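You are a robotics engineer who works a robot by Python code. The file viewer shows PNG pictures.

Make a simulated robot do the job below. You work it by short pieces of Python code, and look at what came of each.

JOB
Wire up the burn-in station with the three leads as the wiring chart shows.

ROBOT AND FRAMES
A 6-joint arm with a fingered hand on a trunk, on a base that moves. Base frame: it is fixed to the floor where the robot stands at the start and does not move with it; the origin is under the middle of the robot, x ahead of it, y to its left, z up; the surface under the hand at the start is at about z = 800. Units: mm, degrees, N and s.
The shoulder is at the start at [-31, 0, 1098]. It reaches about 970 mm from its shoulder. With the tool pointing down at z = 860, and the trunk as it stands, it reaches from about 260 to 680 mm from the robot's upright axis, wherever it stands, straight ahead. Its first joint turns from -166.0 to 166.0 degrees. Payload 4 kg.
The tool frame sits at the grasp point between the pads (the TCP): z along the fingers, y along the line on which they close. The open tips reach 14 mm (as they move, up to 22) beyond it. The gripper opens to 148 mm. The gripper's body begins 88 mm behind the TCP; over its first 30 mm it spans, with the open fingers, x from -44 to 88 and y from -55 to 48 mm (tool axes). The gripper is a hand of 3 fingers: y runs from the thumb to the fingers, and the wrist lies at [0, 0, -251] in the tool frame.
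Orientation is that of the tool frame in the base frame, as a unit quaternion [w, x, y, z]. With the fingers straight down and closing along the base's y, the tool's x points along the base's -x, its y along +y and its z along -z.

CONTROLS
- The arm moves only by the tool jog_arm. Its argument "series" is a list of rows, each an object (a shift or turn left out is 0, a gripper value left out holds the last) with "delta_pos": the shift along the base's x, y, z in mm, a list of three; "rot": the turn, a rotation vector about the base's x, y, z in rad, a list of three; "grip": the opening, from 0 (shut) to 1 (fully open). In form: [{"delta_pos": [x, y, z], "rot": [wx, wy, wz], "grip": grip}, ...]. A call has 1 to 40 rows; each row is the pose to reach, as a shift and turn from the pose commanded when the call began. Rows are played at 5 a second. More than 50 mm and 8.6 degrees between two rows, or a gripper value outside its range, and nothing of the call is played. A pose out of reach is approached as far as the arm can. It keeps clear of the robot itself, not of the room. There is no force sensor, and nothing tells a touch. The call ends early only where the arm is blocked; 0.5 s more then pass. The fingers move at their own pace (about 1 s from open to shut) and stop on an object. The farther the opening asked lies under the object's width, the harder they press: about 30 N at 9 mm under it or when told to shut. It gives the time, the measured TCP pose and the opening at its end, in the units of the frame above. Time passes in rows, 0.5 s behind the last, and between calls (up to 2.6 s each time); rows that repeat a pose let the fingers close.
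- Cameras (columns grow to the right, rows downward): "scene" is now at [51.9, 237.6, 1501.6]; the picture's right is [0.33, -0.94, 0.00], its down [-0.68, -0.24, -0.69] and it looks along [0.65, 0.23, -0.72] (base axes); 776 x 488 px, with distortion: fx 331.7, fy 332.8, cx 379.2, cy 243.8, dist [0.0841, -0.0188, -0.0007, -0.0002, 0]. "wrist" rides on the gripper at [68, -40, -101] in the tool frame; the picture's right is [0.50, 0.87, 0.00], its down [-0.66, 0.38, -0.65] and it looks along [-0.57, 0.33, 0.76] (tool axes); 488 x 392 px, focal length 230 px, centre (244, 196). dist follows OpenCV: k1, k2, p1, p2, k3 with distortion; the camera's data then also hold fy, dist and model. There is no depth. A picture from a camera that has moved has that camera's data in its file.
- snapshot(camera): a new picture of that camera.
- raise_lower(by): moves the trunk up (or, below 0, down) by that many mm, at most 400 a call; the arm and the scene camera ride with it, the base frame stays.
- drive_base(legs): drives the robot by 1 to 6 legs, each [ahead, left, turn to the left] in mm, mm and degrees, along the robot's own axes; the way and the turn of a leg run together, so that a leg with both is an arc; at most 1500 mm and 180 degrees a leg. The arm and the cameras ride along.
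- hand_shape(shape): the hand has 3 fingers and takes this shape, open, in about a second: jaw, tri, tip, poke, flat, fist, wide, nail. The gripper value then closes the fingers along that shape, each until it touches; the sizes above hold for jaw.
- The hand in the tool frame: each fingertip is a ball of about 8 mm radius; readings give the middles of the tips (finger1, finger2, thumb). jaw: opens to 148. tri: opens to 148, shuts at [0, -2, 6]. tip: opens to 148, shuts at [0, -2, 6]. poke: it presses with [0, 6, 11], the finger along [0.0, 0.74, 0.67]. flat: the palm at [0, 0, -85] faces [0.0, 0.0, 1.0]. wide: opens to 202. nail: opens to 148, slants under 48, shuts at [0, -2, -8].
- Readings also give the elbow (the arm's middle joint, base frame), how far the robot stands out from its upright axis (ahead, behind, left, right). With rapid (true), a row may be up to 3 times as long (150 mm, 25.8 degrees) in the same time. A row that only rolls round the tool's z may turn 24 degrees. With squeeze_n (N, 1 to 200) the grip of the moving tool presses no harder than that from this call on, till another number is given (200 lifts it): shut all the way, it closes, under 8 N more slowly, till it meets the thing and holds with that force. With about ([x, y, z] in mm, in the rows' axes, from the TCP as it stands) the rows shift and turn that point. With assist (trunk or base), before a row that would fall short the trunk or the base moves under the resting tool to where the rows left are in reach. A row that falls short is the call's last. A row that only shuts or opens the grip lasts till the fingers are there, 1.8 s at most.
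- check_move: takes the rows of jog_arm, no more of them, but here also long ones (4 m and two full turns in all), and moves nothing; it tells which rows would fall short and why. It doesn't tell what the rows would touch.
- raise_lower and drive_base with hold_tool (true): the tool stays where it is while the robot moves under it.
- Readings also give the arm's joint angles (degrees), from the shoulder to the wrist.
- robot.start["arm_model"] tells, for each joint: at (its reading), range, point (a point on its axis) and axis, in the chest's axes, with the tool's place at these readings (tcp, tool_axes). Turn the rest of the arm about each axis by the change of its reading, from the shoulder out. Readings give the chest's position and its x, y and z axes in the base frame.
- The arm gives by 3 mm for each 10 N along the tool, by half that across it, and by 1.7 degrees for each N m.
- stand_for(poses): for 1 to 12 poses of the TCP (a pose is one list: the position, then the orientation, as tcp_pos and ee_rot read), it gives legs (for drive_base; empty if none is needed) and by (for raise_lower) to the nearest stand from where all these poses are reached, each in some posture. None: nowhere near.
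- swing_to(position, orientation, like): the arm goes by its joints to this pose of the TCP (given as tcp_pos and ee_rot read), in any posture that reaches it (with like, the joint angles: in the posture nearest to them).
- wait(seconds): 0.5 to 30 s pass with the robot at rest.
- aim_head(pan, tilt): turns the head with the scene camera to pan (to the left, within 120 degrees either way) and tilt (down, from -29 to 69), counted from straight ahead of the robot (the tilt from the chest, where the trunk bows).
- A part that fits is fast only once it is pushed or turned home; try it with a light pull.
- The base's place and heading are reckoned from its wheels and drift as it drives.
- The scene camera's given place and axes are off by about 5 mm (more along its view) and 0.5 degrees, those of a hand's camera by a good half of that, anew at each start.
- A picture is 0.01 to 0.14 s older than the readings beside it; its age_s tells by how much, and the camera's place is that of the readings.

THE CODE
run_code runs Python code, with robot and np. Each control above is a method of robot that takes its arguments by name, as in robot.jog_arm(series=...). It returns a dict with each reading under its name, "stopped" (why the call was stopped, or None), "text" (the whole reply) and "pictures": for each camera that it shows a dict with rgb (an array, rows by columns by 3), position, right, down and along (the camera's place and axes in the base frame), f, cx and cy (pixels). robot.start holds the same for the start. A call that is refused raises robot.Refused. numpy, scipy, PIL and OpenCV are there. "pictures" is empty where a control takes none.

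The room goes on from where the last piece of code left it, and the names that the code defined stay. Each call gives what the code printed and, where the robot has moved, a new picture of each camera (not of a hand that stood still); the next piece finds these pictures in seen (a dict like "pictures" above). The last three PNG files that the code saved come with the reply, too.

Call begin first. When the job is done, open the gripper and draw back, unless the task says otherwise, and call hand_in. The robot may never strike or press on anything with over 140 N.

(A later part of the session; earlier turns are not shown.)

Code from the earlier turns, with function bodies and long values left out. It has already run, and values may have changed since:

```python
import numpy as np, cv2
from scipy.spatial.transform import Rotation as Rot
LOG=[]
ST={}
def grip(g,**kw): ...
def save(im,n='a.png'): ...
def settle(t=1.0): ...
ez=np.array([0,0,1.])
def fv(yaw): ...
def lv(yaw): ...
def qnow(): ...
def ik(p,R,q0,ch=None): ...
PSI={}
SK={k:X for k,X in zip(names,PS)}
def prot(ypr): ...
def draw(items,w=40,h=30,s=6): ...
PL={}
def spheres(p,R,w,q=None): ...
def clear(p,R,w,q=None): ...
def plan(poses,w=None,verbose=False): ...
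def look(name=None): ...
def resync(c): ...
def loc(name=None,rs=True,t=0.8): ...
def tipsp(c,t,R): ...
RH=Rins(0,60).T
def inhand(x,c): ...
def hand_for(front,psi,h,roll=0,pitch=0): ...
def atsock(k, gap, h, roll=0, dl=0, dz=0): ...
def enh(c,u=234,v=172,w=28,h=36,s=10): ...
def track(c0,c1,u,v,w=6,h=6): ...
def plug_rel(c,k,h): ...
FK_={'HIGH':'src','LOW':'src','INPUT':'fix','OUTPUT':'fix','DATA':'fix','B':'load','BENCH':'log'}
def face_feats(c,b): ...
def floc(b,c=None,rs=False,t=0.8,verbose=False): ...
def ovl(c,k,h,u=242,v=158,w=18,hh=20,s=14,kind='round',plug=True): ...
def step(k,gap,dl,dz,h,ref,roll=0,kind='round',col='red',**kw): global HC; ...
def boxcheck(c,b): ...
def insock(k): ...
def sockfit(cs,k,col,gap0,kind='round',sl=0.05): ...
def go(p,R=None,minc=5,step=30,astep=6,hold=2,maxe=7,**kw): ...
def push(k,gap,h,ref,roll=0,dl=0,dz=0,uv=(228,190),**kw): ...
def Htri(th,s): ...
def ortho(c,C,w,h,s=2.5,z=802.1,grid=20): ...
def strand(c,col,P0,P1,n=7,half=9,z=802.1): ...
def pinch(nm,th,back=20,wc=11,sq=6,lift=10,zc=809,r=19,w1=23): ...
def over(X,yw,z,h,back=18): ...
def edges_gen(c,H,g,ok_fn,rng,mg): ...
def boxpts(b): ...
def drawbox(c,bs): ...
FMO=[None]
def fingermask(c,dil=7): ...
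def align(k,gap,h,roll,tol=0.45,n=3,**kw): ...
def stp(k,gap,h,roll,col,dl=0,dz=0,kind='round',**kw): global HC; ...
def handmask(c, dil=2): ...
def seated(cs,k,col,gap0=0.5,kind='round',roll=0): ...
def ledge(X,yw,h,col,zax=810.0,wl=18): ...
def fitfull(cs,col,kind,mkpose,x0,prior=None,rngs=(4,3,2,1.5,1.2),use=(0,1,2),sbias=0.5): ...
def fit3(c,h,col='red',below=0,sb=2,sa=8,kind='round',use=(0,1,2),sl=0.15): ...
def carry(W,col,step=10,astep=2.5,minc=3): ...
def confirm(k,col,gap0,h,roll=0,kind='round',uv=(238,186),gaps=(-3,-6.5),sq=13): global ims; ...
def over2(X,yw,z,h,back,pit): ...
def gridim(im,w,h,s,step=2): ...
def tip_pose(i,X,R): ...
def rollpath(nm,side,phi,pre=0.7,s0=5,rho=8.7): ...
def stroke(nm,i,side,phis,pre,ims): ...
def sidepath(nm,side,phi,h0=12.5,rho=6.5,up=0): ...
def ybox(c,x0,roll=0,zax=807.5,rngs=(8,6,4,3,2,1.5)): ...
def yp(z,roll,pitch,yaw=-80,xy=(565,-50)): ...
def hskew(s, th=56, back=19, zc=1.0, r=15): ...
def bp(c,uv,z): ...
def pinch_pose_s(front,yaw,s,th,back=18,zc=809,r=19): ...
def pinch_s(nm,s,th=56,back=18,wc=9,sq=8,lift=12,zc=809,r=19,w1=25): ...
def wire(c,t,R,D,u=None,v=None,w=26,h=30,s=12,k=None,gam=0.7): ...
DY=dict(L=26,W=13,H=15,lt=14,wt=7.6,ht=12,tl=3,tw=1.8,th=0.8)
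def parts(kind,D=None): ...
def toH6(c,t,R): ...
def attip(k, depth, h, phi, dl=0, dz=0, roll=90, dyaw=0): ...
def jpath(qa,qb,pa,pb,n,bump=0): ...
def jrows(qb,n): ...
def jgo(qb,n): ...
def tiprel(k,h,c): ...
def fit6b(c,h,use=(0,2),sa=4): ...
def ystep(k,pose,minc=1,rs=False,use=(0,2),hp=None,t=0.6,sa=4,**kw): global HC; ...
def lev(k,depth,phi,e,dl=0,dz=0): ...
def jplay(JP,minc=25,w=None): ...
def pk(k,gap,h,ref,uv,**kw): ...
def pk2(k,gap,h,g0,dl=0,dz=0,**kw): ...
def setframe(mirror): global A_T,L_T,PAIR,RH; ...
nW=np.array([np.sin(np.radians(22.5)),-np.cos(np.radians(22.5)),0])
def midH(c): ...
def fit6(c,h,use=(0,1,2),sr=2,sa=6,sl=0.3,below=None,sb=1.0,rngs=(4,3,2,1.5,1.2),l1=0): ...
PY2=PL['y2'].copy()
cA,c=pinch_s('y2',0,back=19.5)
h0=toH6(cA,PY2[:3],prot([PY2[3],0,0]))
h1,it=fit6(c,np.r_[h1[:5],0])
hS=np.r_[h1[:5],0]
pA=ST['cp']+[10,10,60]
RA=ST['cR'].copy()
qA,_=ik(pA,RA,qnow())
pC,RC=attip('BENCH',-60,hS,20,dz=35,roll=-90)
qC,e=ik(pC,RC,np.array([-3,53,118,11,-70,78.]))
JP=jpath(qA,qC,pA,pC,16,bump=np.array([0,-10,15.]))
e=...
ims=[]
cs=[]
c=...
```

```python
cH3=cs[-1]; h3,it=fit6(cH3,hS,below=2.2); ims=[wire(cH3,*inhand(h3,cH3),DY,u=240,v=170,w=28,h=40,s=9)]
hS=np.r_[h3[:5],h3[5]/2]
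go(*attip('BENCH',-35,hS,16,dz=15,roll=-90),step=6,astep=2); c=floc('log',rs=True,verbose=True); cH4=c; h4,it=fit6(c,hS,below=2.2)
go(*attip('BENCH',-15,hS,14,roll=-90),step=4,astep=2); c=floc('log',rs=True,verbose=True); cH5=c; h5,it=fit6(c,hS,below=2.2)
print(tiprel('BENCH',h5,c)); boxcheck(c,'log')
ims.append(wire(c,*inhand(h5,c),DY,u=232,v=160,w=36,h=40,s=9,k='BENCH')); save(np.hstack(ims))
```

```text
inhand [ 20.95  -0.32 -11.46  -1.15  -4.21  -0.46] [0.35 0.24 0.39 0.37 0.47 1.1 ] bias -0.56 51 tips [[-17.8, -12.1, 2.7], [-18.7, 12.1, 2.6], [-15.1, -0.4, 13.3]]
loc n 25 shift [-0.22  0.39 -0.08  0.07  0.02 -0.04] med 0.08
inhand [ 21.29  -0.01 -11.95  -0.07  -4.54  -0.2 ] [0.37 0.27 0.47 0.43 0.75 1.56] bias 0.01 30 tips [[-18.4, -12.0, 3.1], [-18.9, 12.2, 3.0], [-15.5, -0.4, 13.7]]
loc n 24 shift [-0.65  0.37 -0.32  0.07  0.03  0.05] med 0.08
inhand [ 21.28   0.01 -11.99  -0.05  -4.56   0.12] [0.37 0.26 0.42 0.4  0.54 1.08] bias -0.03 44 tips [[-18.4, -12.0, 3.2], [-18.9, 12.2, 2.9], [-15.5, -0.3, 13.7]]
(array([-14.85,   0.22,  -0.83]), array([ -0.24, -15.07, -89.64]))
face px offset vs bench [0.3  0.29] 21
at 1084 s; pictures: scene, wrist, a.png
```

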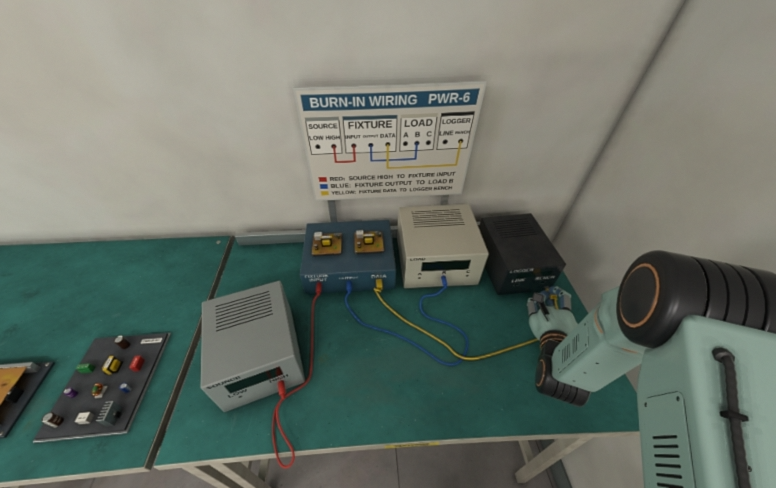

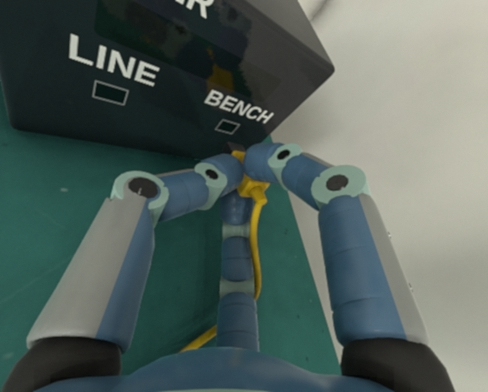

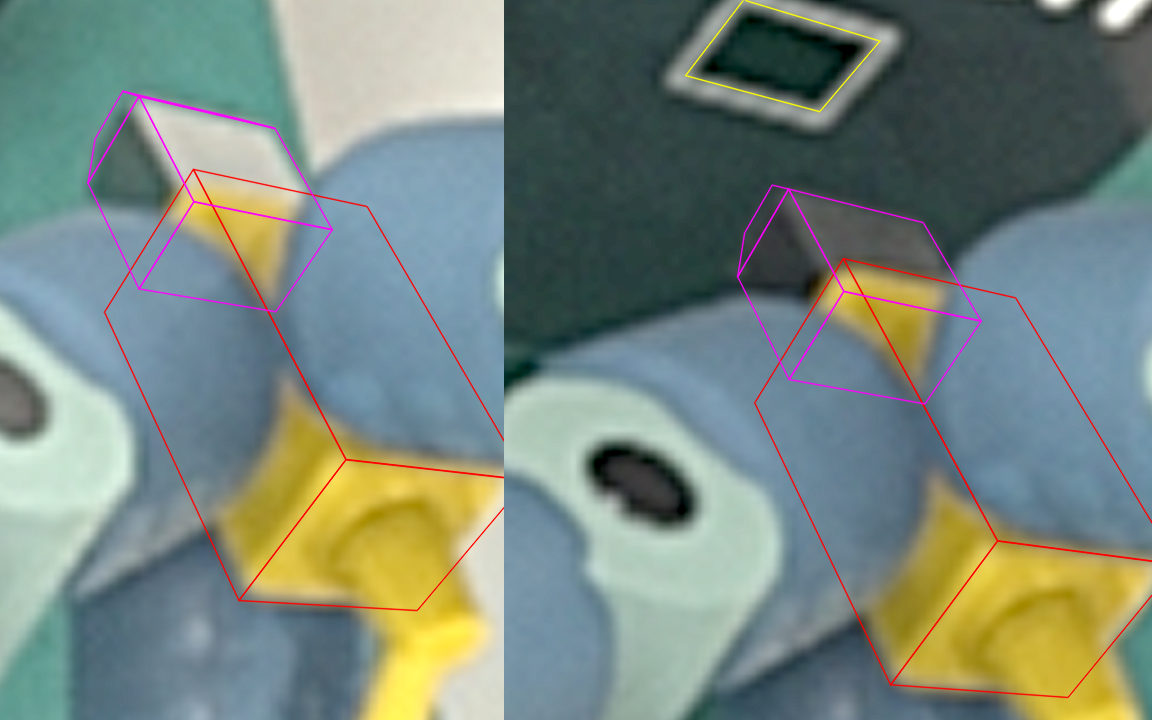

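```python
hS=np.array([21.2,-0.1,-11.85,-0.35,-4.45,0]); HC=hS.copy(); ROLL=-90
M=(midH(cH5)[1]+midH(cH4)[1]+midH(cH3)[1])/3; OFF=prot(hS[3:6]).T@(M-hS[:3]); print(M,OFF)
def fit6b(c,h,use=(0,2),sa=4):
    T,Mm=midH(c); l0=prot(h[3:6]).T@(Mm-h[:3])
    def pr(x):
        l=prot(x[3:6]).T@(Mm-x[:3]); return np.array([l[1]/0.3,(l[2]-OFF[2])/0.8,(l[0]-l0[0])/3,(x[3]-h[3])/sa,(x[4]-h[4])/sa,(x[5]-h[5])/2])
    FMO[0]=handmask(c,1); x,sd,it,e=fitfull([c],'yellow','box',inhand,h,prior=pr,use=use); FMO[0]=None
    return x,((T-x[:3])@prot(x[3:6])).round(1).tolist()
def ystep(k,pose,minc=-10,rs=False,use=(0,2),hp=None,t=0.6,sa=4,**kw):
    global HC
    kn=lambda p,R:min(x[0] for x in clear(p,R,13) if x[2]=='table'); assert kn(*pose)>3,kn(*pose)
    go(*pose,minc=minc,step=1.5,astep=1.2,maxe=12,**kw); c=floc(FK_[k],t=t); lag=prot([PSI[k],0,0]).T@(c['ap']-ST['cp'])
    if rs: resync(c)
    HC,tp=fit6b(c,HC if hp is None else hp,use,sa); a,b=tiprel(k,HC,c); a0,b0=tiprel(k,hS,c)
    print('err',lag.round(1),'| rigid tip',a0.round(1),'| fit tip',a.round(1),'ang',b.round(1),'h',HC.round(1),'w',ST['r']['width'],tp,'kn',round(kn(c['ap'],c['aR']),1))
    ims.append(wire(c,*inhand(HC,c),DY,u=240,v=168,w=24,h=40,s=8,k=k)); return c
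def lev(k,depth,phi,e,dl=0,dz=0):
    Rw=prot([PSI[k],-phi,ROLL]); tip=SK[k]+depth*fv(PSI[k])+dl*lv(PSI[k])+dz*ez
    Mw=tip+Rw@(OFF-[14,0,0]); R=hand_for(tip,PSI[k],hS,roll=ROLL,pitch=-e)[1]
    p=Mw-R@RH@M
    ee=Rot.from_matrix(RH.T@R.T@Rw).as_euler('ZYX',degrees=True); hp=np.r_[RH.T@R.T@(tip-14*Rw[:,0]-p),ee[0],-ee[1],ee[2]]
    return (p,R),hp
ims=[]
c=ystep('BENCH',attip('BENCH',-7,hS,13,roll=ROLL),rs=True,hp=hS)
c=ystep('BENCH',attip('BENCH',-2,hS,13,roll=ROLL),rs=True,hp=hS); cR0=c
save(np.hstack(ims))
```

```text
[ 2.91  0.1  -7.46] [-18.57   0.09   2.96]
err [-0.   0.1  0.3] | rigid tip [-7.1 -0.1  0.3] | fit tip [-7.1 -0.4 -0.3] ang [ -0.7 -13.9 -89.9] h [ 21.3   0.3 -12.1   0.6  -4.9   0.5] w 6.6 [[-18.6, -12.1, 3.3], [-18.8, 12.1, 2.9], [-15.6, -0.3, 13.8]] kn 10.4
err [-0.7 -0.2  0.1] | rigid tip [-2.6 -0.1  0.1] | fit tip [-2.7 -0.4 -0.6] ang [ -0.2 -14.1 -90. ] h [ 21.3   0.3 -12.1   0.7  -4.8   0.4] w 6.6 [[-18.6, -12.1, 3.3], [-18.8, 12.1, 2.9], [-15.6, -0.4, 13.8]] kn 10.3
at 1089 s; pictures: scene, wrist, a.png
```

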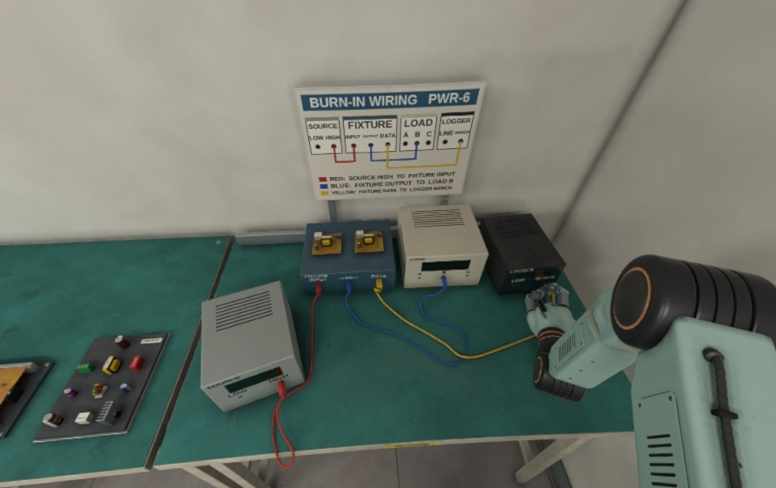

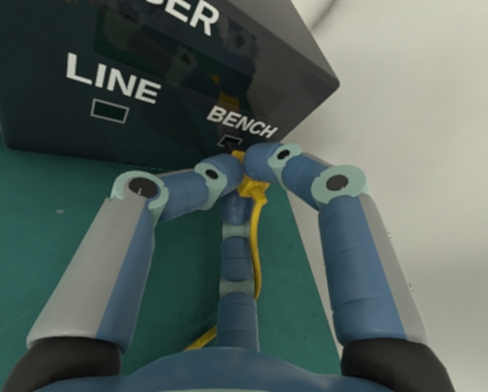

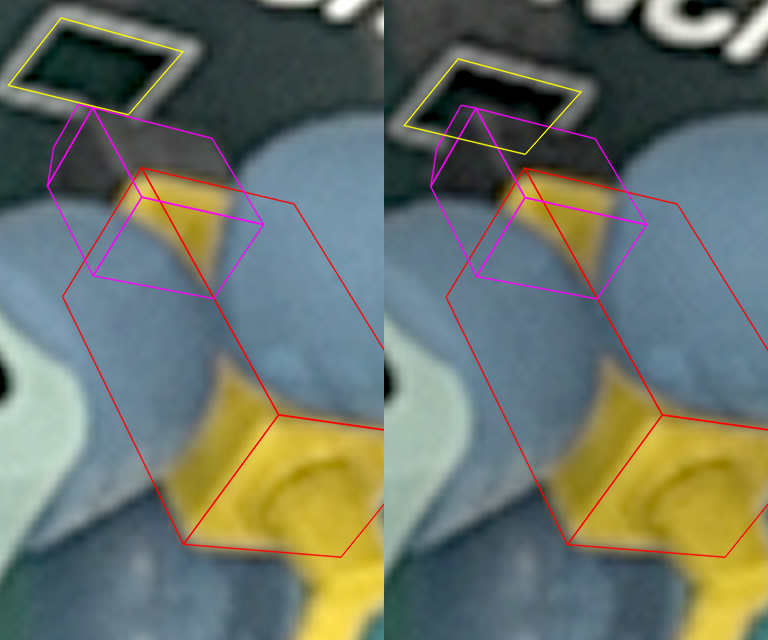

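```python
ims=[]
c=ystep('BENCH',attip('BENCH',1.2,hS,13,roll=ROLL,dz=0),hp=hS); print(track(cR0,c,243,193),track(cR0,c,238,156))
c=ystep('BENCH',attip('BENCH',3.6,hS,13,roll=ROLL,dz=-0.3),hp=hS); print(track(cR0,c,243,193),track(cR0,c,238,156))
save(np.hstack(ims))
```

```text
err [ 0.1 -0.1 -0.2] | rigid tip [ 1.4  0.  -0.2] | fit tip [ 1.3 -0.2 -0.9] ang [ -0.1 -14.  -89.4] h [ 21.3   0.3 -12.1   0.7  -4.8   0.5] w 6.6 [[-18.6, -12.1, 3.3], [-18.8, 12.1, 2.9], [-15.6, -0.3, 13.8]] kn 9.9
(array([0., 0.]), 1.0) (array([-0.12,  0.12]), 1.0)
err [-0.   0.5 -0.7] | rigid tip [ 3.6  0.6 -1. ] | fit tip [ 3.  -1.  -1.2] ang [ -2.4 -13.  -89.8] h [ 20.6   0.2 -12.8  -0.3  -6.9   0.6] w 6.5 [[-19.1, -11.8, 4.1], [-18.5, 12.0, 2.9], [-16.1, -0.2, 14.2]] kn 9.0
(array([-0.12,  0.88]), 1.0) (array([0.62, 0.38]), 0.96)
at 1092 s; pictures: scene, wrist, a.png
```

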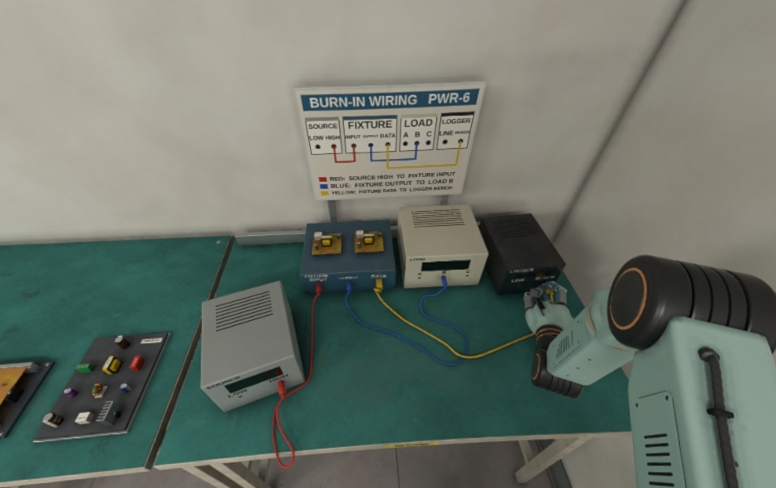

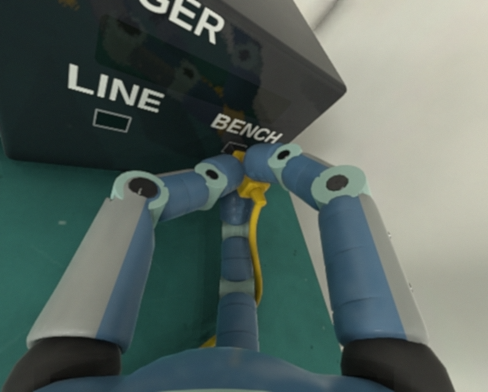

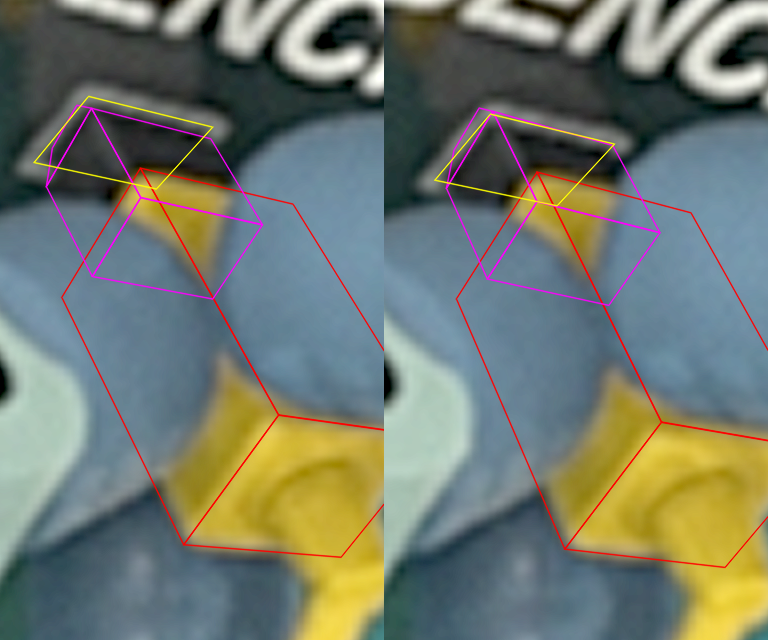

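```python
ims=[]
for d,phi,e in ((4.0,8,15),(4.3,3.5,17),(5,0,18.5),(7,0,18.5)):
    pose,hp=lev('BENCH',d,phi,e,dl=-0.2,dz=-0.3); hp[0]-=0.5; c=ystep('BENCH',pose,hp=hp,sa=5); print('   planned h',hp.round(1))
save(np.hstack(ims))
```

```text
err [0.2 0.7 0. ] | rigid tip [ 3.4  0.6 -4.2] | fit tip [ 3.4 -0.8 -0.9] ang [ -2.4  -8.9 -89.9] h [ 20.4  -1.8 -12.6  -6.5  -6.9   0. ] w 7.0 [[-17.7, -11.8, 3.9], [-19.6, 11.9, 2.7], [-15.9, 0.1, 14.1]] kn 9.1
   planned h [ 20.5  -2.4 -11.8  -7.4  -4.4  -0.5]
err [-0.2  0.2  0.5] | rigid tip [ 2.8  0.  -7.2] | fit tip [ 3.6 -1.3 -0.7] ang [ -1.9  -4.6 -90.1] h [ 20.3  -3.6 -12.7 -12.6  -6.3  -0.9] w 7.0 [[-16.6, -11.9, 4.1], [-20.5, 12.1, 4.3], [-16.0, 0.1, 14.2]] kn 9.1
   planned h [ 20.1  -4.4 -11.8 -13.9  -4.3  -1. ]
err [-0.4 -0.1  1.3] | rigid tip [ 3.  -0.3 -9.1] | fit tip [4.1 0.5 1.8] ang [  2.4   1.9 -89.7] h [ 19.7  -6.  -11.5 -20.4  -1.8  -1.2] w 7.0 [[-14.7, -11.4, 4.2], [-21.8, 11.7, 4.7], [-15.0, 0.6, 14.3]] kn 9.3
   planned h [ 19.7  -6.  -11.8 -18.9  -4.2  -1.4]
err [-1.5  0.1  1.2] | rigid tip [ 3.9 -0.  -9.2] | fit tip [4.5 0.5 1.6] ang [  1.8   1.3 -89.3] h [ 19.2  -5.9 -11.5 -19.9  -2.4  -0.9] w 7.1 [[-15.1, -11.7, 3.5], [-21.2, 12.0, 4.5], [-14.6, 0.9, 14.2]] kn 9.3
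   planned h [ 19.7  -6.  -11.8 -18.9  -4.2  -1.4]
at 1098 s; pictures: scene, wrist, a.png
```

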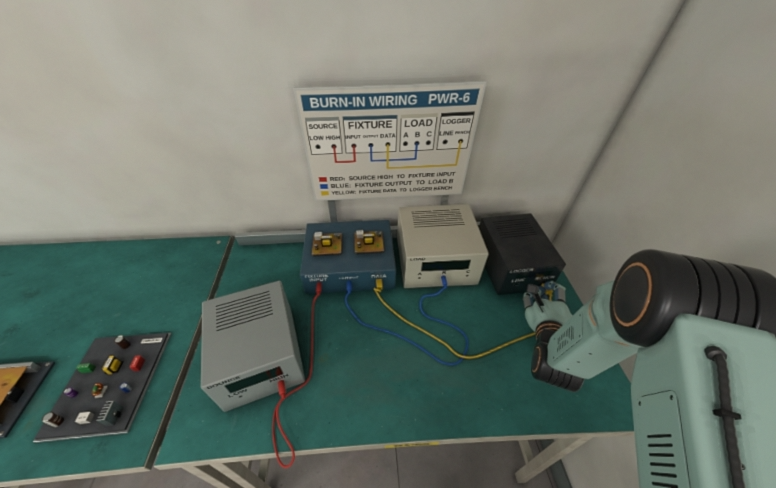

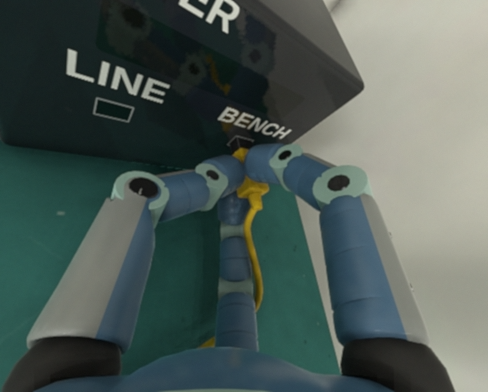

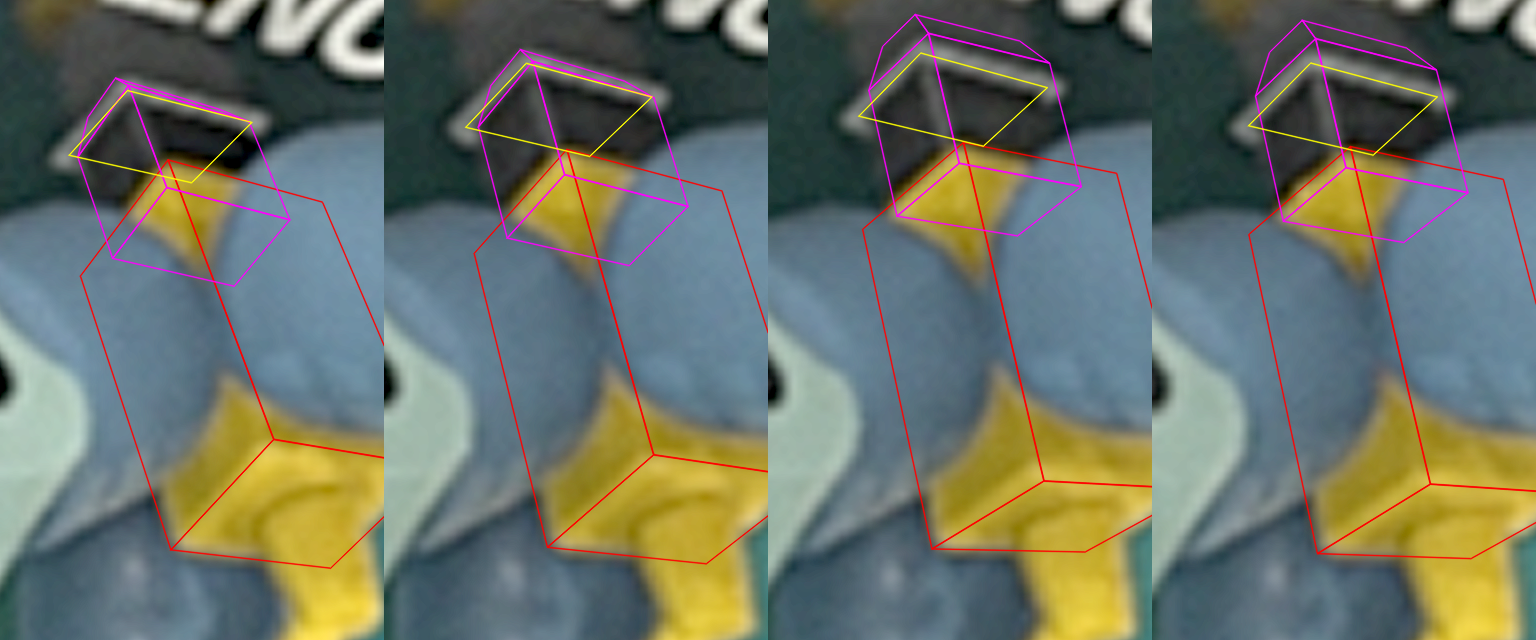

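```python
ims=[]; cR1=c
for d in (8.3,10.5,12.7):
    pose,hp=lev('BENCH',d,0,18.5,dl=-0.3,dz=-1.5); hp[:3]+=[-1,0.3,-0.4]; c=ystep('BENCH',pose,hp=hp,sa=2); dpx=track(cR1,c,243,193); print('   ',d,dpx)
    if abs(dpx[0][1])>4: break
save(np.hstack(ims))
```

```text
err [-2.2  0.5  1.3] | rigid tip [  4.5   0.1 -10.4] | fit tip [ 4.8 -0.4  0.6] ang [  0.3   1.6 -89.8] h [ 18.9  -5.9 -12.2 -20.1  -3.8  -1.3] w 7.4 [[-14.9, -11.7, 3.7], [-21.1, 12.0, 4.8], [-14.7, 0.8, 14.6]] kn 8.1
    8.3 (array([0.12, 0.38]), 0.99)
err [-2.   0.6  0.9] | rigid tip [  6.9   0.2 -10.7] | fit tip [ 7.2 -0.2  0.7] ang [  0.6   2.4 -88.7] h [ 18.8  -6.1 -12.3 -20.8  -3.5  -0.3] w 6.9 [[-14.7, -11.6, 4.1], [-21.2, 12.1, 4.8], [-15.6, 0.1, 12.2]] kn 7.6
    10.5 (array([0.5, 0.5]), 0.99)
err [-3.2  0.8  1.3] | rigid tip [  7.9   0.5 -10.4] | fit tip [ 7.7 -0.3  0.3] ang [  0.2   1.1 -88.9] h [ 18.4  -5.6 -12.5 -19.8  -3.9  -0.5] w 6.9 [[-14.5, -11.8, 4.1], [-20.5, 12.0, 4.9], [-15.5, 0.5, 13.1]] kn 8.2
    12.7 (array([0.75, 1.12]), 0.99)
at 1102 s; pictures: scene, wrist, a.png
```

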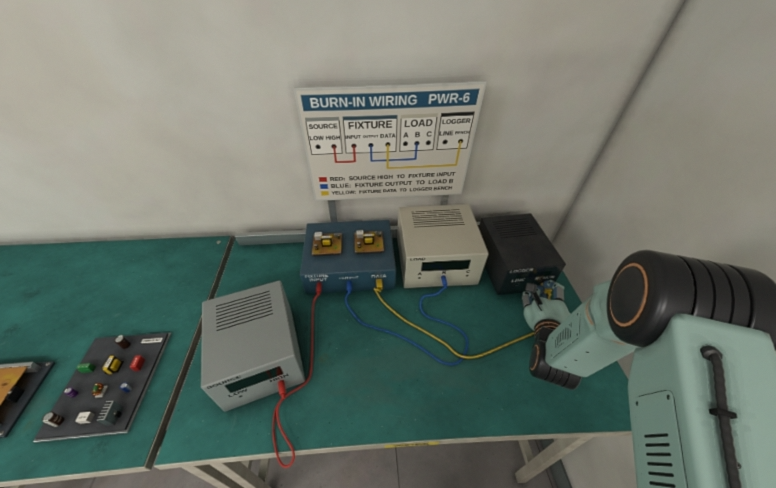

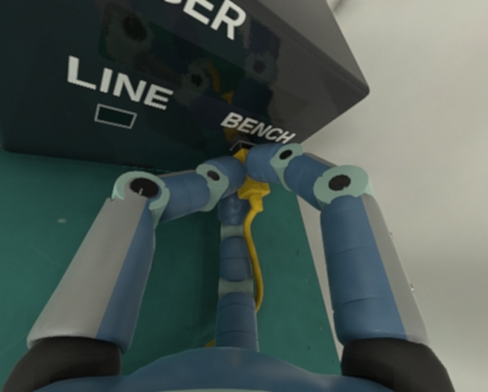

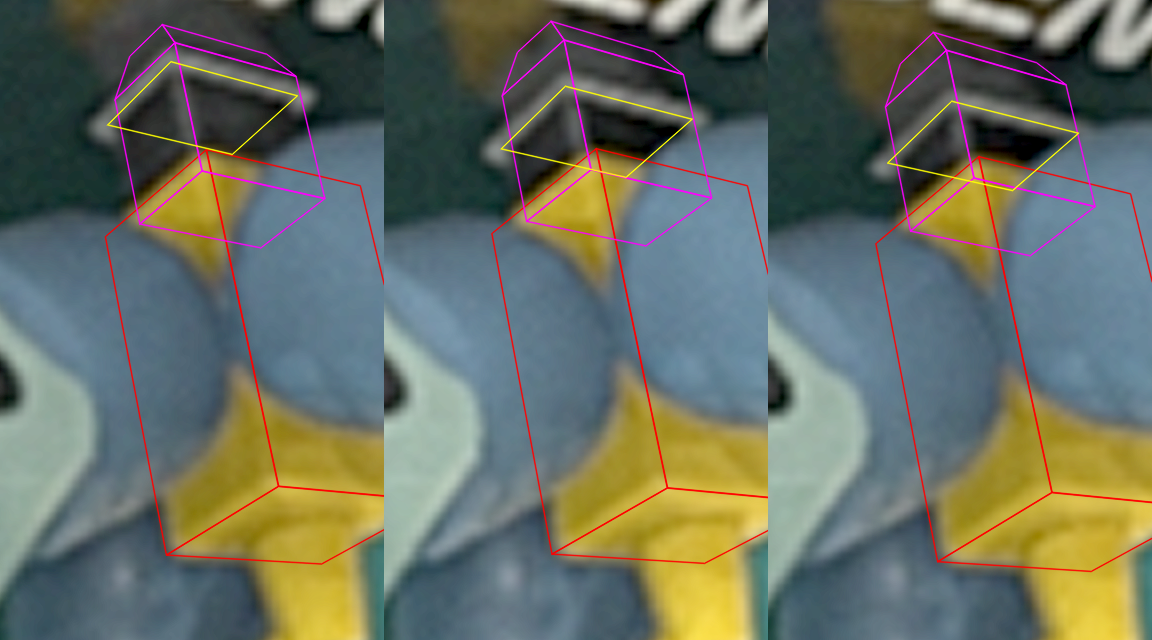

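```python
ims=[]; grip(0,squeeze_n=12)
for d in (15,17,18.6):
    pose,hp=lev('BENCH',d,0,18.5,dl=-0.7,dz=-1.0); hp[:3]+=[-2,0.6,-0.6]; c=ystep('BENCH',pose,hp=hp,sa=2,minc=-14); dpx=track(cR1,c,243,193); print('   ',d,dpx)
    if abs(dpx[0][1])>5 or tiprel('BENCH',HC,c)[0][0]>10.3: break
save(np.hstack(ims))
```

```text
err [-4.6  1.2  1.1] | rigid tip [  8.8   0.5 -10.1] | fit tip [ 8.  -0.3  0.4] ang [  1.3   0.5 -89.2] h [ 17.8  -5.3 -12.7 -19.   -2.8  -0.7] w 5.8 [[-14.4, -11.9, 4.0], [-19.6, 12.2, 5.6], [-15.4, -0.1, 13.1]] kn 8.5
    15 (array([2.38, 2.25]), 0.99)
err [-5.6  1.3  1.4] | rigid tip [ 9.8  0.6 -9.8] | fit tip [ 8.3 -0.8 -0.3] ang [  0.5  -1.4 -90.6] h [ 17.3  -4.6 -13.1 -17.2  -3.6  -2. ] w 5.7 [[-14.1, -12.1, 4.0], [-18.6, 12.2, 6.1], [-14.8, -0.6, 12.0]] kn 8.9
    17 (array([3.  , 3.25]), 0.98)
err [-6.3  1.5  1.6] | rigid tip [10.6  0.6 -9.6] | fit tip [ 8.6 -0.6 -0.2] ang [  1.2  -1.6 -90.5] h [ 16.8  -4.3 -13.1 -17.   -2.9  -1.8] w 5.7 [[-14.4, -12.0, 3.9], [-18.0, 12.1, 6.2], [-14.2, -0.6, 12.1]] kn 9.0
    18.6 (array([3.5 , 4.25]), 0.98)
at 1108 s; pictures: scene, wrist, a.png
```

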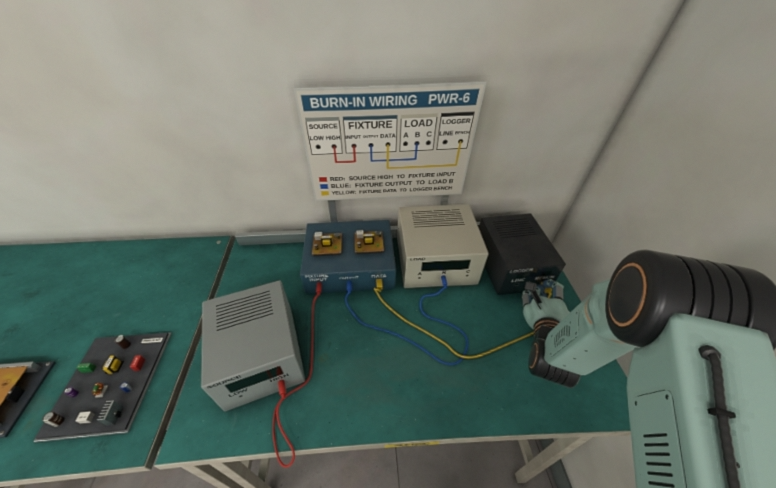

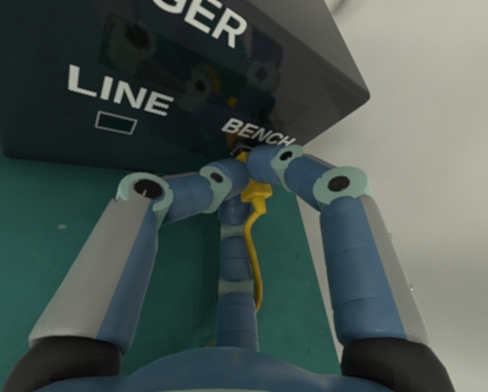

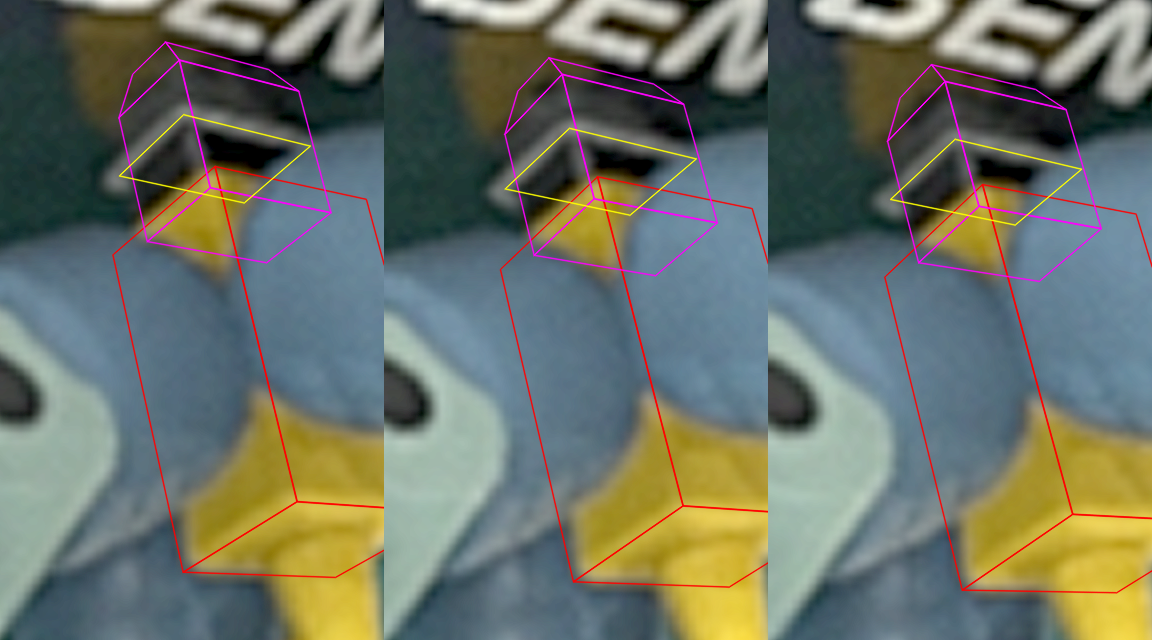

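```python
ims=[]
pose,hp=lev('BENCH',11.5,0,18.5,dl=0.3,dz=-0.3); hp[:3]+=[-2.5,0.8,-0.9]; c=ystep('BENCH',pose,hp=hp,sa=2,minc=-14)
grip(23/148); settle(1.0); c=look(); print(ST['r']['width'],tipsp(c,SK['BENCH'],prot([PSI['BENCH'],0,0])).round(1).tolist()); ims.append(enh(c,240,168,24,40,8))
b=-ST['cR'][:,2].copy(); b[2]=0; b/=np.linalg.norm(b)
go(ST['cp']+b*12,minc=-10,step=3); grip(32/148); c=floc('log',rs=True); ims.append(enh(c,244,158,24,40,8)); cs=[c]
go(ST['cp']+b*22+[0,0,2],minc=2,step=4); c=floc('log',rs=True); cs.append(c); ims.append(enh(c,250,148,24,40,8))
for x in cs: seated([x],'BENCH','yellow',gap0=5,kind='box',roll=90)
boxcheck(c,'log'); save(np.hstack(ims))
```

```text
err [0.2 1.1 0.4] | rigid tip [ 10.1   1.4 -10. ] | fit tip [ 9.  -0.3 -0. ] ang [  1.2  -0.4 -90.1] h [ 17.6  -5.  -13.6 -18.2  -3.   -1.6] w 5.8 [[-12.9, -11.8, 4.3], [-19.8, 12.0, 6.2], [-15.1, -0.5, 12.6]] kn 8.5
23.5 [[-16.1, -1.6, 16.3], [-27.2, -1.0, -15.9], [-10.0, 25.0, -4.2]]
BENCH gap,yaw,pitch [ 5.44 -0.45 -1.97] [0.16 0.85 0.94] -0.04
BENCH gap,yaw,pitch [ 5.33 -0.35 -1.65] [0.2  0.81 0.82] 0.05
face px offset vs bench [ 0.37 -0.37] 19
at 1121 s; pictures: scene, wrist, a.png
```

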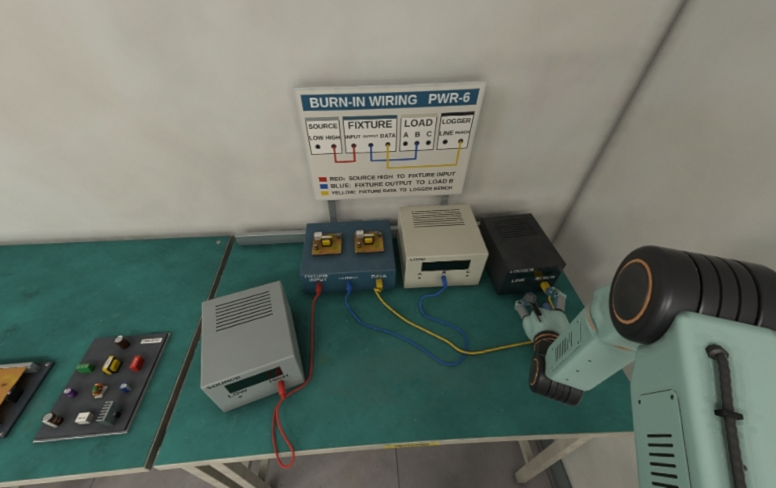

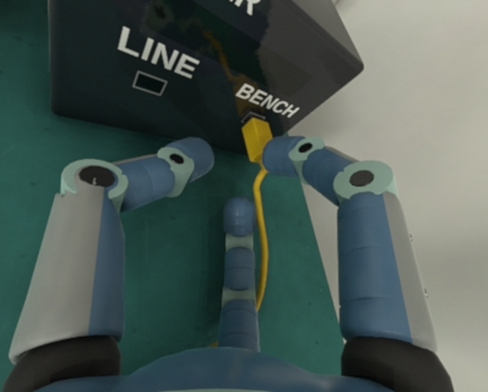

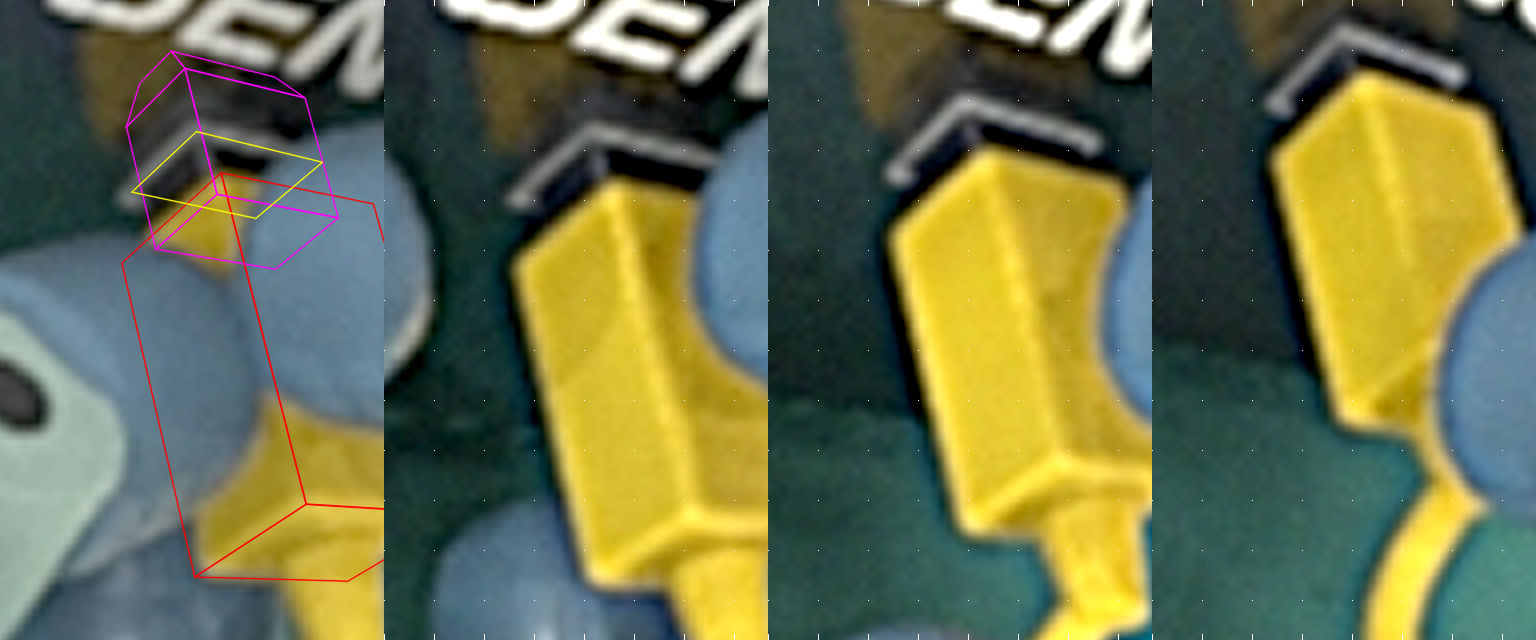

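```python
go(ST['cp']+b*10+[0,0,20],minc=3,step=6); go(ST['cp']+[0,0,25],minc=10,step=10)
setframe(False); k='BENCH'; Rs=prot([PSI[k],0,0])
hF=hskew(0,th=78,back=20.5,zc=-7.8,r=15); hF[5]=90
W=[atsock(k,25,hF,roll=90,dz=45),atsock(k,7,hF,roll=90,dz=28),atsock(k,5.4,hF,roll=90)]; print(plan(W,verbose=True),[round(max(cc@nW+rad for n,cc,rad in spheres(p,R,32,ik(p,R,qnow())[0]))) for p,R in W])
go(*W[0],step=8,astep=3,minc=5); go(*W[1],step=6,minc=2); c=floc('log',rs=True); ims=[enh(c,225,170,40,40,6)]
go(*atsock(k,5.6,hF,roll=90,dz=10),step=4,minc=1); c=floc('log',rs=True); ims.append(enh(c,235,172,40,40,6))
go(*W[2],step=3,minc=0); c=floc('log',rs=True); ims.append(enh(c,235,172,40,40,6))
print(tipsp(c,SK[k],Rs).round(1).tolist()); x,it=seated([c],k,'yellow',gap0=5.4,kind='box',roll=90)
save(np.hstack(ims))
```

```text
[723.44  17.5  890.54] [ 14.  60. 101. -42. -69.  70.] 30.9 ('f1tip', 'log') None
[739.6   25.43 873.54] [ 12.  63.  97. -41. -68.  71.] 12.9 ('f1tip', 'log') None
[741.04  26.14 845.54] [ 12.  67.  93. -41. -68.  70.] 11.3 ('f1tip', 'log') None
((np.float64(11.306413235729451), 'f1tip', 'log'), None) [331, 330, 330]
[[-18.7, -1.6, 23.0], [-27.2, -21.6, -12.4], [-27.4, 20.2, -12.2]]
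BENCH gap,yaw,pitch [ 5.08  0.73 -1.01] [0.23 0.48 0.45] 0.04
at 1136 s; pictures: scene, wrist, a.png
```

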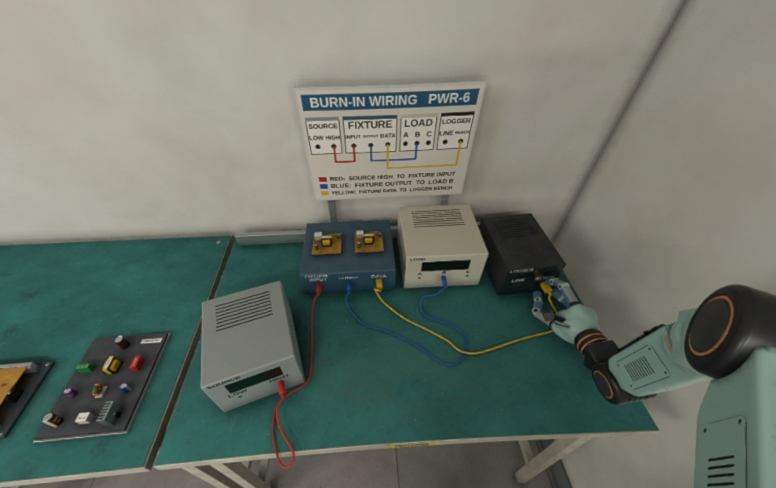

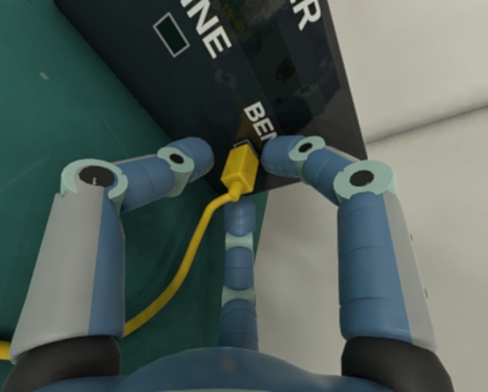

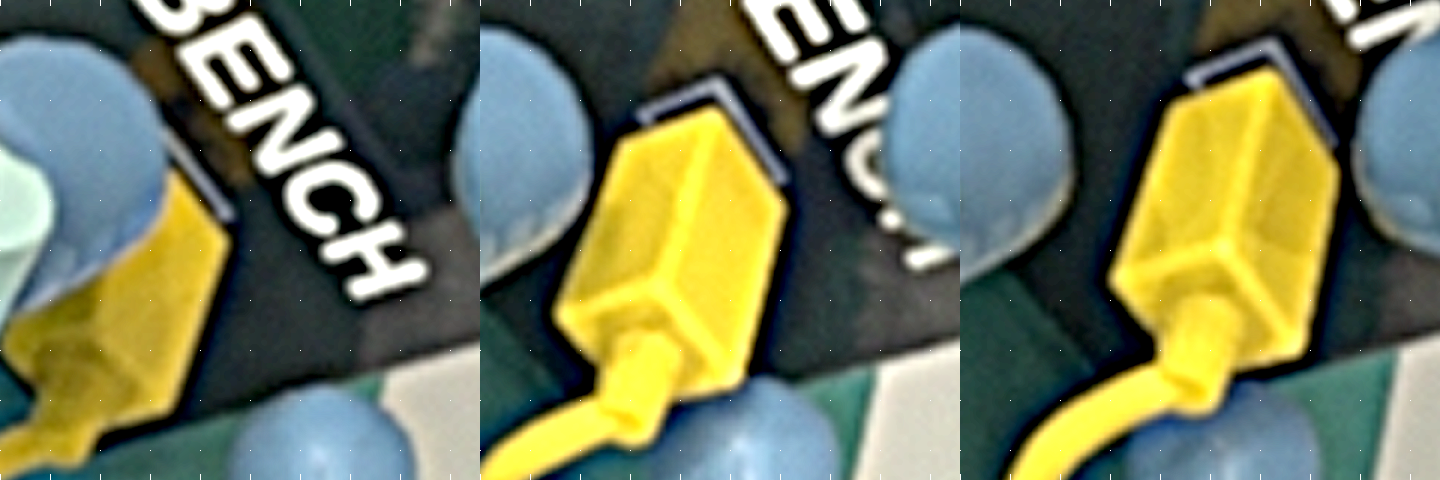

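```python
go(*atsock(k,5.2,hF,roll=90,dl=0.5),step=3,minc=0)
grip(0,squeeze_n=7); settle(1.5); grip(0,squeeze_n=20); ims=[]; g=5.2
for gap,dl,dz in ((2.5,0.4,0.3),(0,0.4,0.5),(-2.5,0.4,0.6),(-4.5,0.4,0.7),(-6.5,0.4,0.8)):
    c,lag,g=pk2(k,gap,hF,min(max(g-0.5,0.5),5),dl=dl,dz=dz); boxcheck(c,'log')
    if lag[0]>8: break
save(np.hstack(ims))
```

```text
(2.5, 0.4, 0.3) lag [1.3 0.1 0.1] gap [ 4.9 -3.3  1.7] tips [[-21.5, 0.9, 10.5], [-24.8, -11.3, -6.7], [-25.0, 9.5, -4.9]]
face px offset vs bench [-0.12  0.68] 8
(0, 0.4, 0.5) lag [ 3.5 -0.1 -0. ] gap [ 4.4 -2.4  2.8] tips [[-21.4, 0.1, 10.0], [-24.5, -11.0, -6.4], [-24.7, 9.8, -4.5]]
face px offset vs bench [-0.37  0.24] 8
(-2.5, 0.4, 0.6) lag [ 5.1 -0.3 -0.1] gap [ 4.  -2.7  3.3] tips [[-21.1, 0.7, 10.8], [-23.6, -10.9, -6.3], [-24.2, 9.8, -5.2]]
no features
face px offset vs bench [ 0.01 -0.04] 8
(-4.5, 0.4, 0.7) lag [ 6.5 -0.3 -0.2] gap [ 3.6 -2.6  3.5] tips [[-20.5, 0.7, 11.0], [-23.1, -11.0, -6.4], [-23.9, 10.2, -5.3]]
face px offset vs bench [-0.63 -0.01] 9
(-6.5, 0.4, 0.8) lag [ 8.1  0.1 -0.4] gap [ 3.5 -2.4  3.1] tips [[-20.8, 1.1, 10.8], [-22.7, -11.4, -6.1], [-23.7, 11.2, -4.9]]
face px offset vs bench [-0.07  0.53] 8
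at 1149 s; pictures: scene, wrist, a.png
```

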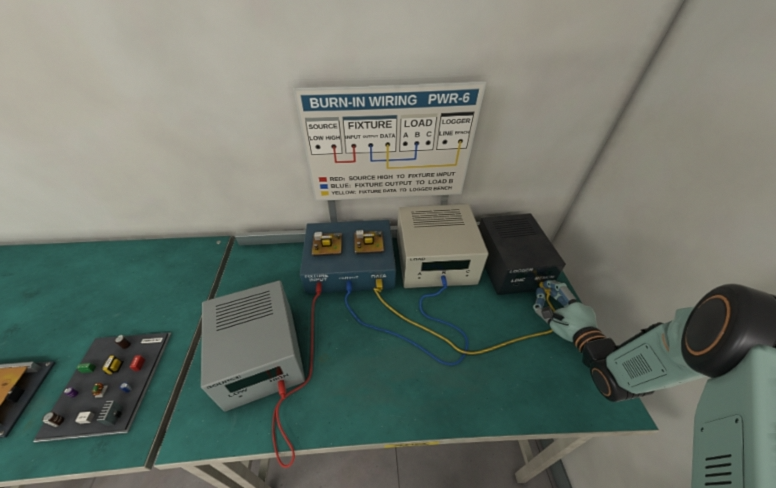

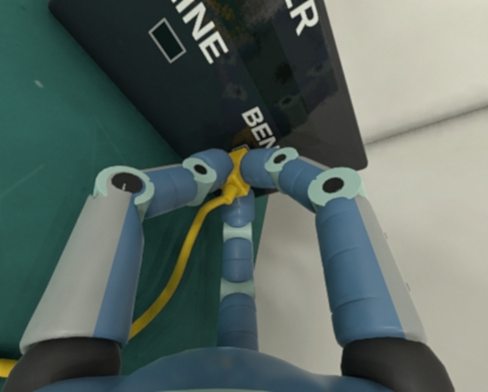

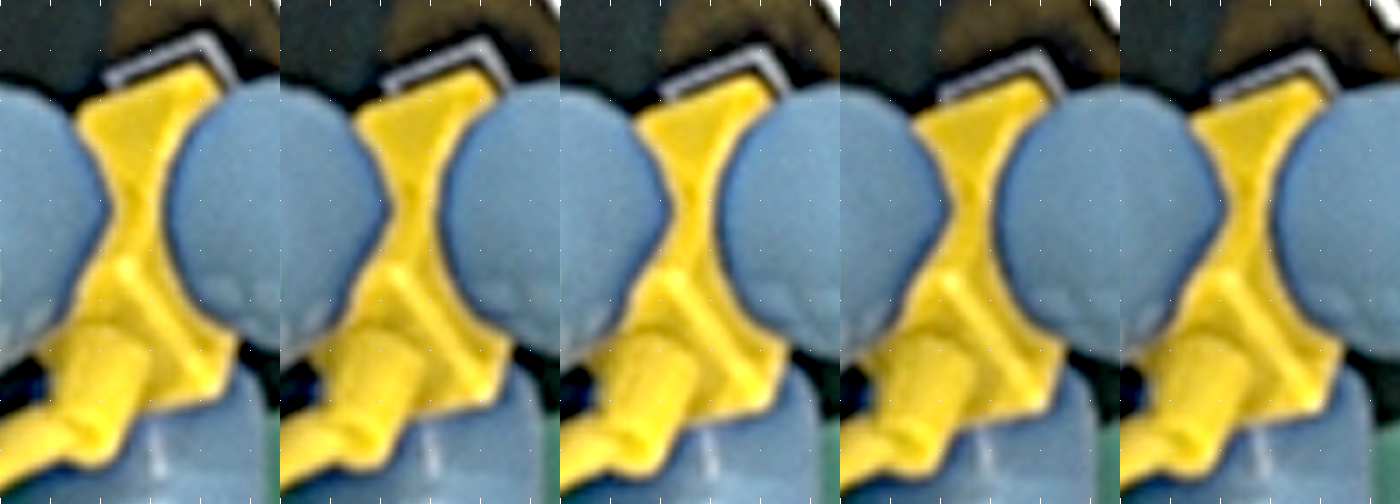

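```python
ims=ims[-1:]
for gap,dl,dz in ((-6.5,-0.7,1.9),(-7,-1.5,2.8)):
    c,lag,g=pk2(k,gap,hF,min(max(g-0.5,0.5),5),dl=dl,dz=dz); boxcheck(c,'log')
save(np.hstack(ims))
```

```text
(-6.5, -0.7, 1.9) lag [ 4.6 -0.7 -0.1] gap [-0.3 -1.4  1.9] tips [[-17.3, 0.7, 11.6], [-19.8, -11.5, -6.0], [-18.9, 10.5, -4.5]]
face px offset vs bench [ 1.04 -1.61] 9
(-7, -1.5, 2.8) lag [ 4.9 -1.1  0.5] gap [-0.4 -0.8  0.4] tips [[-17.2, 0.4, 12.0], [-20.1, -11.6, -5.0], [-18.8, 10.1, -4.1]]
face px offset vs bench [-0.03 -0.11] 9
at 1152 s; pictures: scene, wrist, a.png
```

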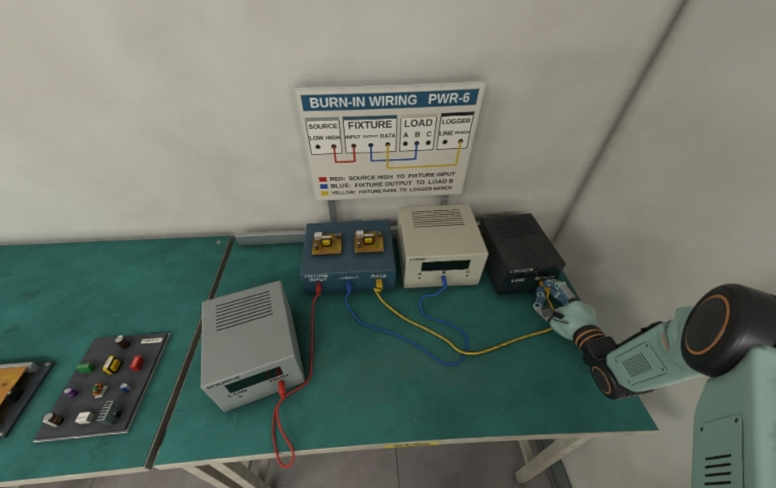

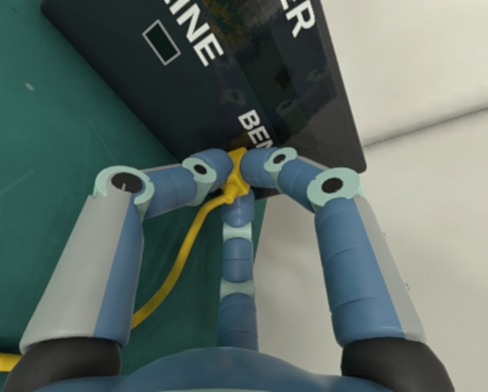

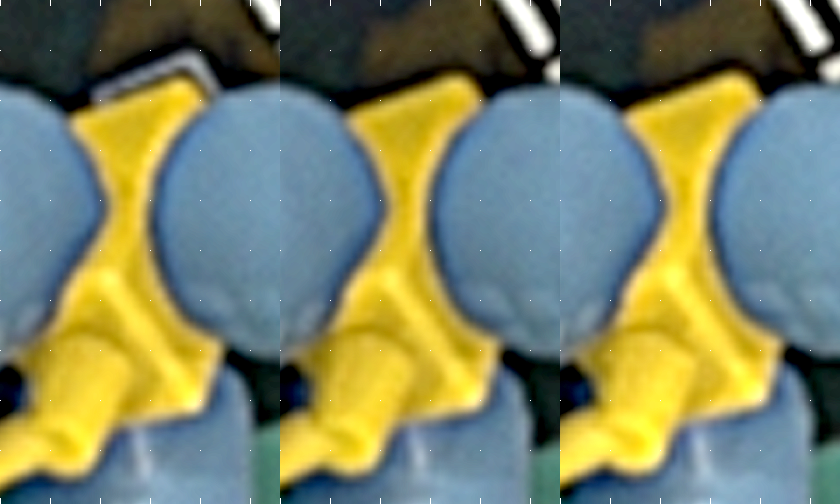

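```python
ims=[]
c,lag,g=pk2(k,-9,hF,0.2,dl=-1.0,dz=2.5)
go(c['ap']-Rs[:,0]*1.0,minc=-20,step=2,maxe=16); grip(31/148,squeeze_n=12); settle(1)
c=floc('log',rs=True); x,it=seated([c],k,'yellow',gap0=0.3,kind='box',roll=90); its=[it[0]]; cB1=c
go(ST['cp']+[0,0,6]-Rs[:,0]*3,step=2,minc=-5); c=floc('log',rs=True); x,it=seated([c],k,'yellow',gap0=0.3,kind='box',roll=90); its.append(it[0]); cB2=c
boxcheck(c,'log')
save(np.hstack([enh(c,232,172,24,36,8),draw(its,w=24,h=36,s=8)]))
```

```text
(-9, -1.0, 2.5) lag [ 6.7 -0.3  0.5] gap [-0.2 -0.1  0.6] tips [[-16.9, 0.1, 11.6], [-19.8, -11.9, -5.4], [-19.8, 10.5, -4.1]]
BENCH gap,yaw,pitch [ 0.29 -1.28 -1.85] [0.23 0.47 0.47] 0.12
BENCH gap,yaw,pitch [ 0.22 -1.15 -1.69] [0.24 0.48 0.5 ] 0.12
no features
face px offset vs bench [-0.03 -0.02] 14
at 1160 s; pictures: scene, wrist, a.png
```

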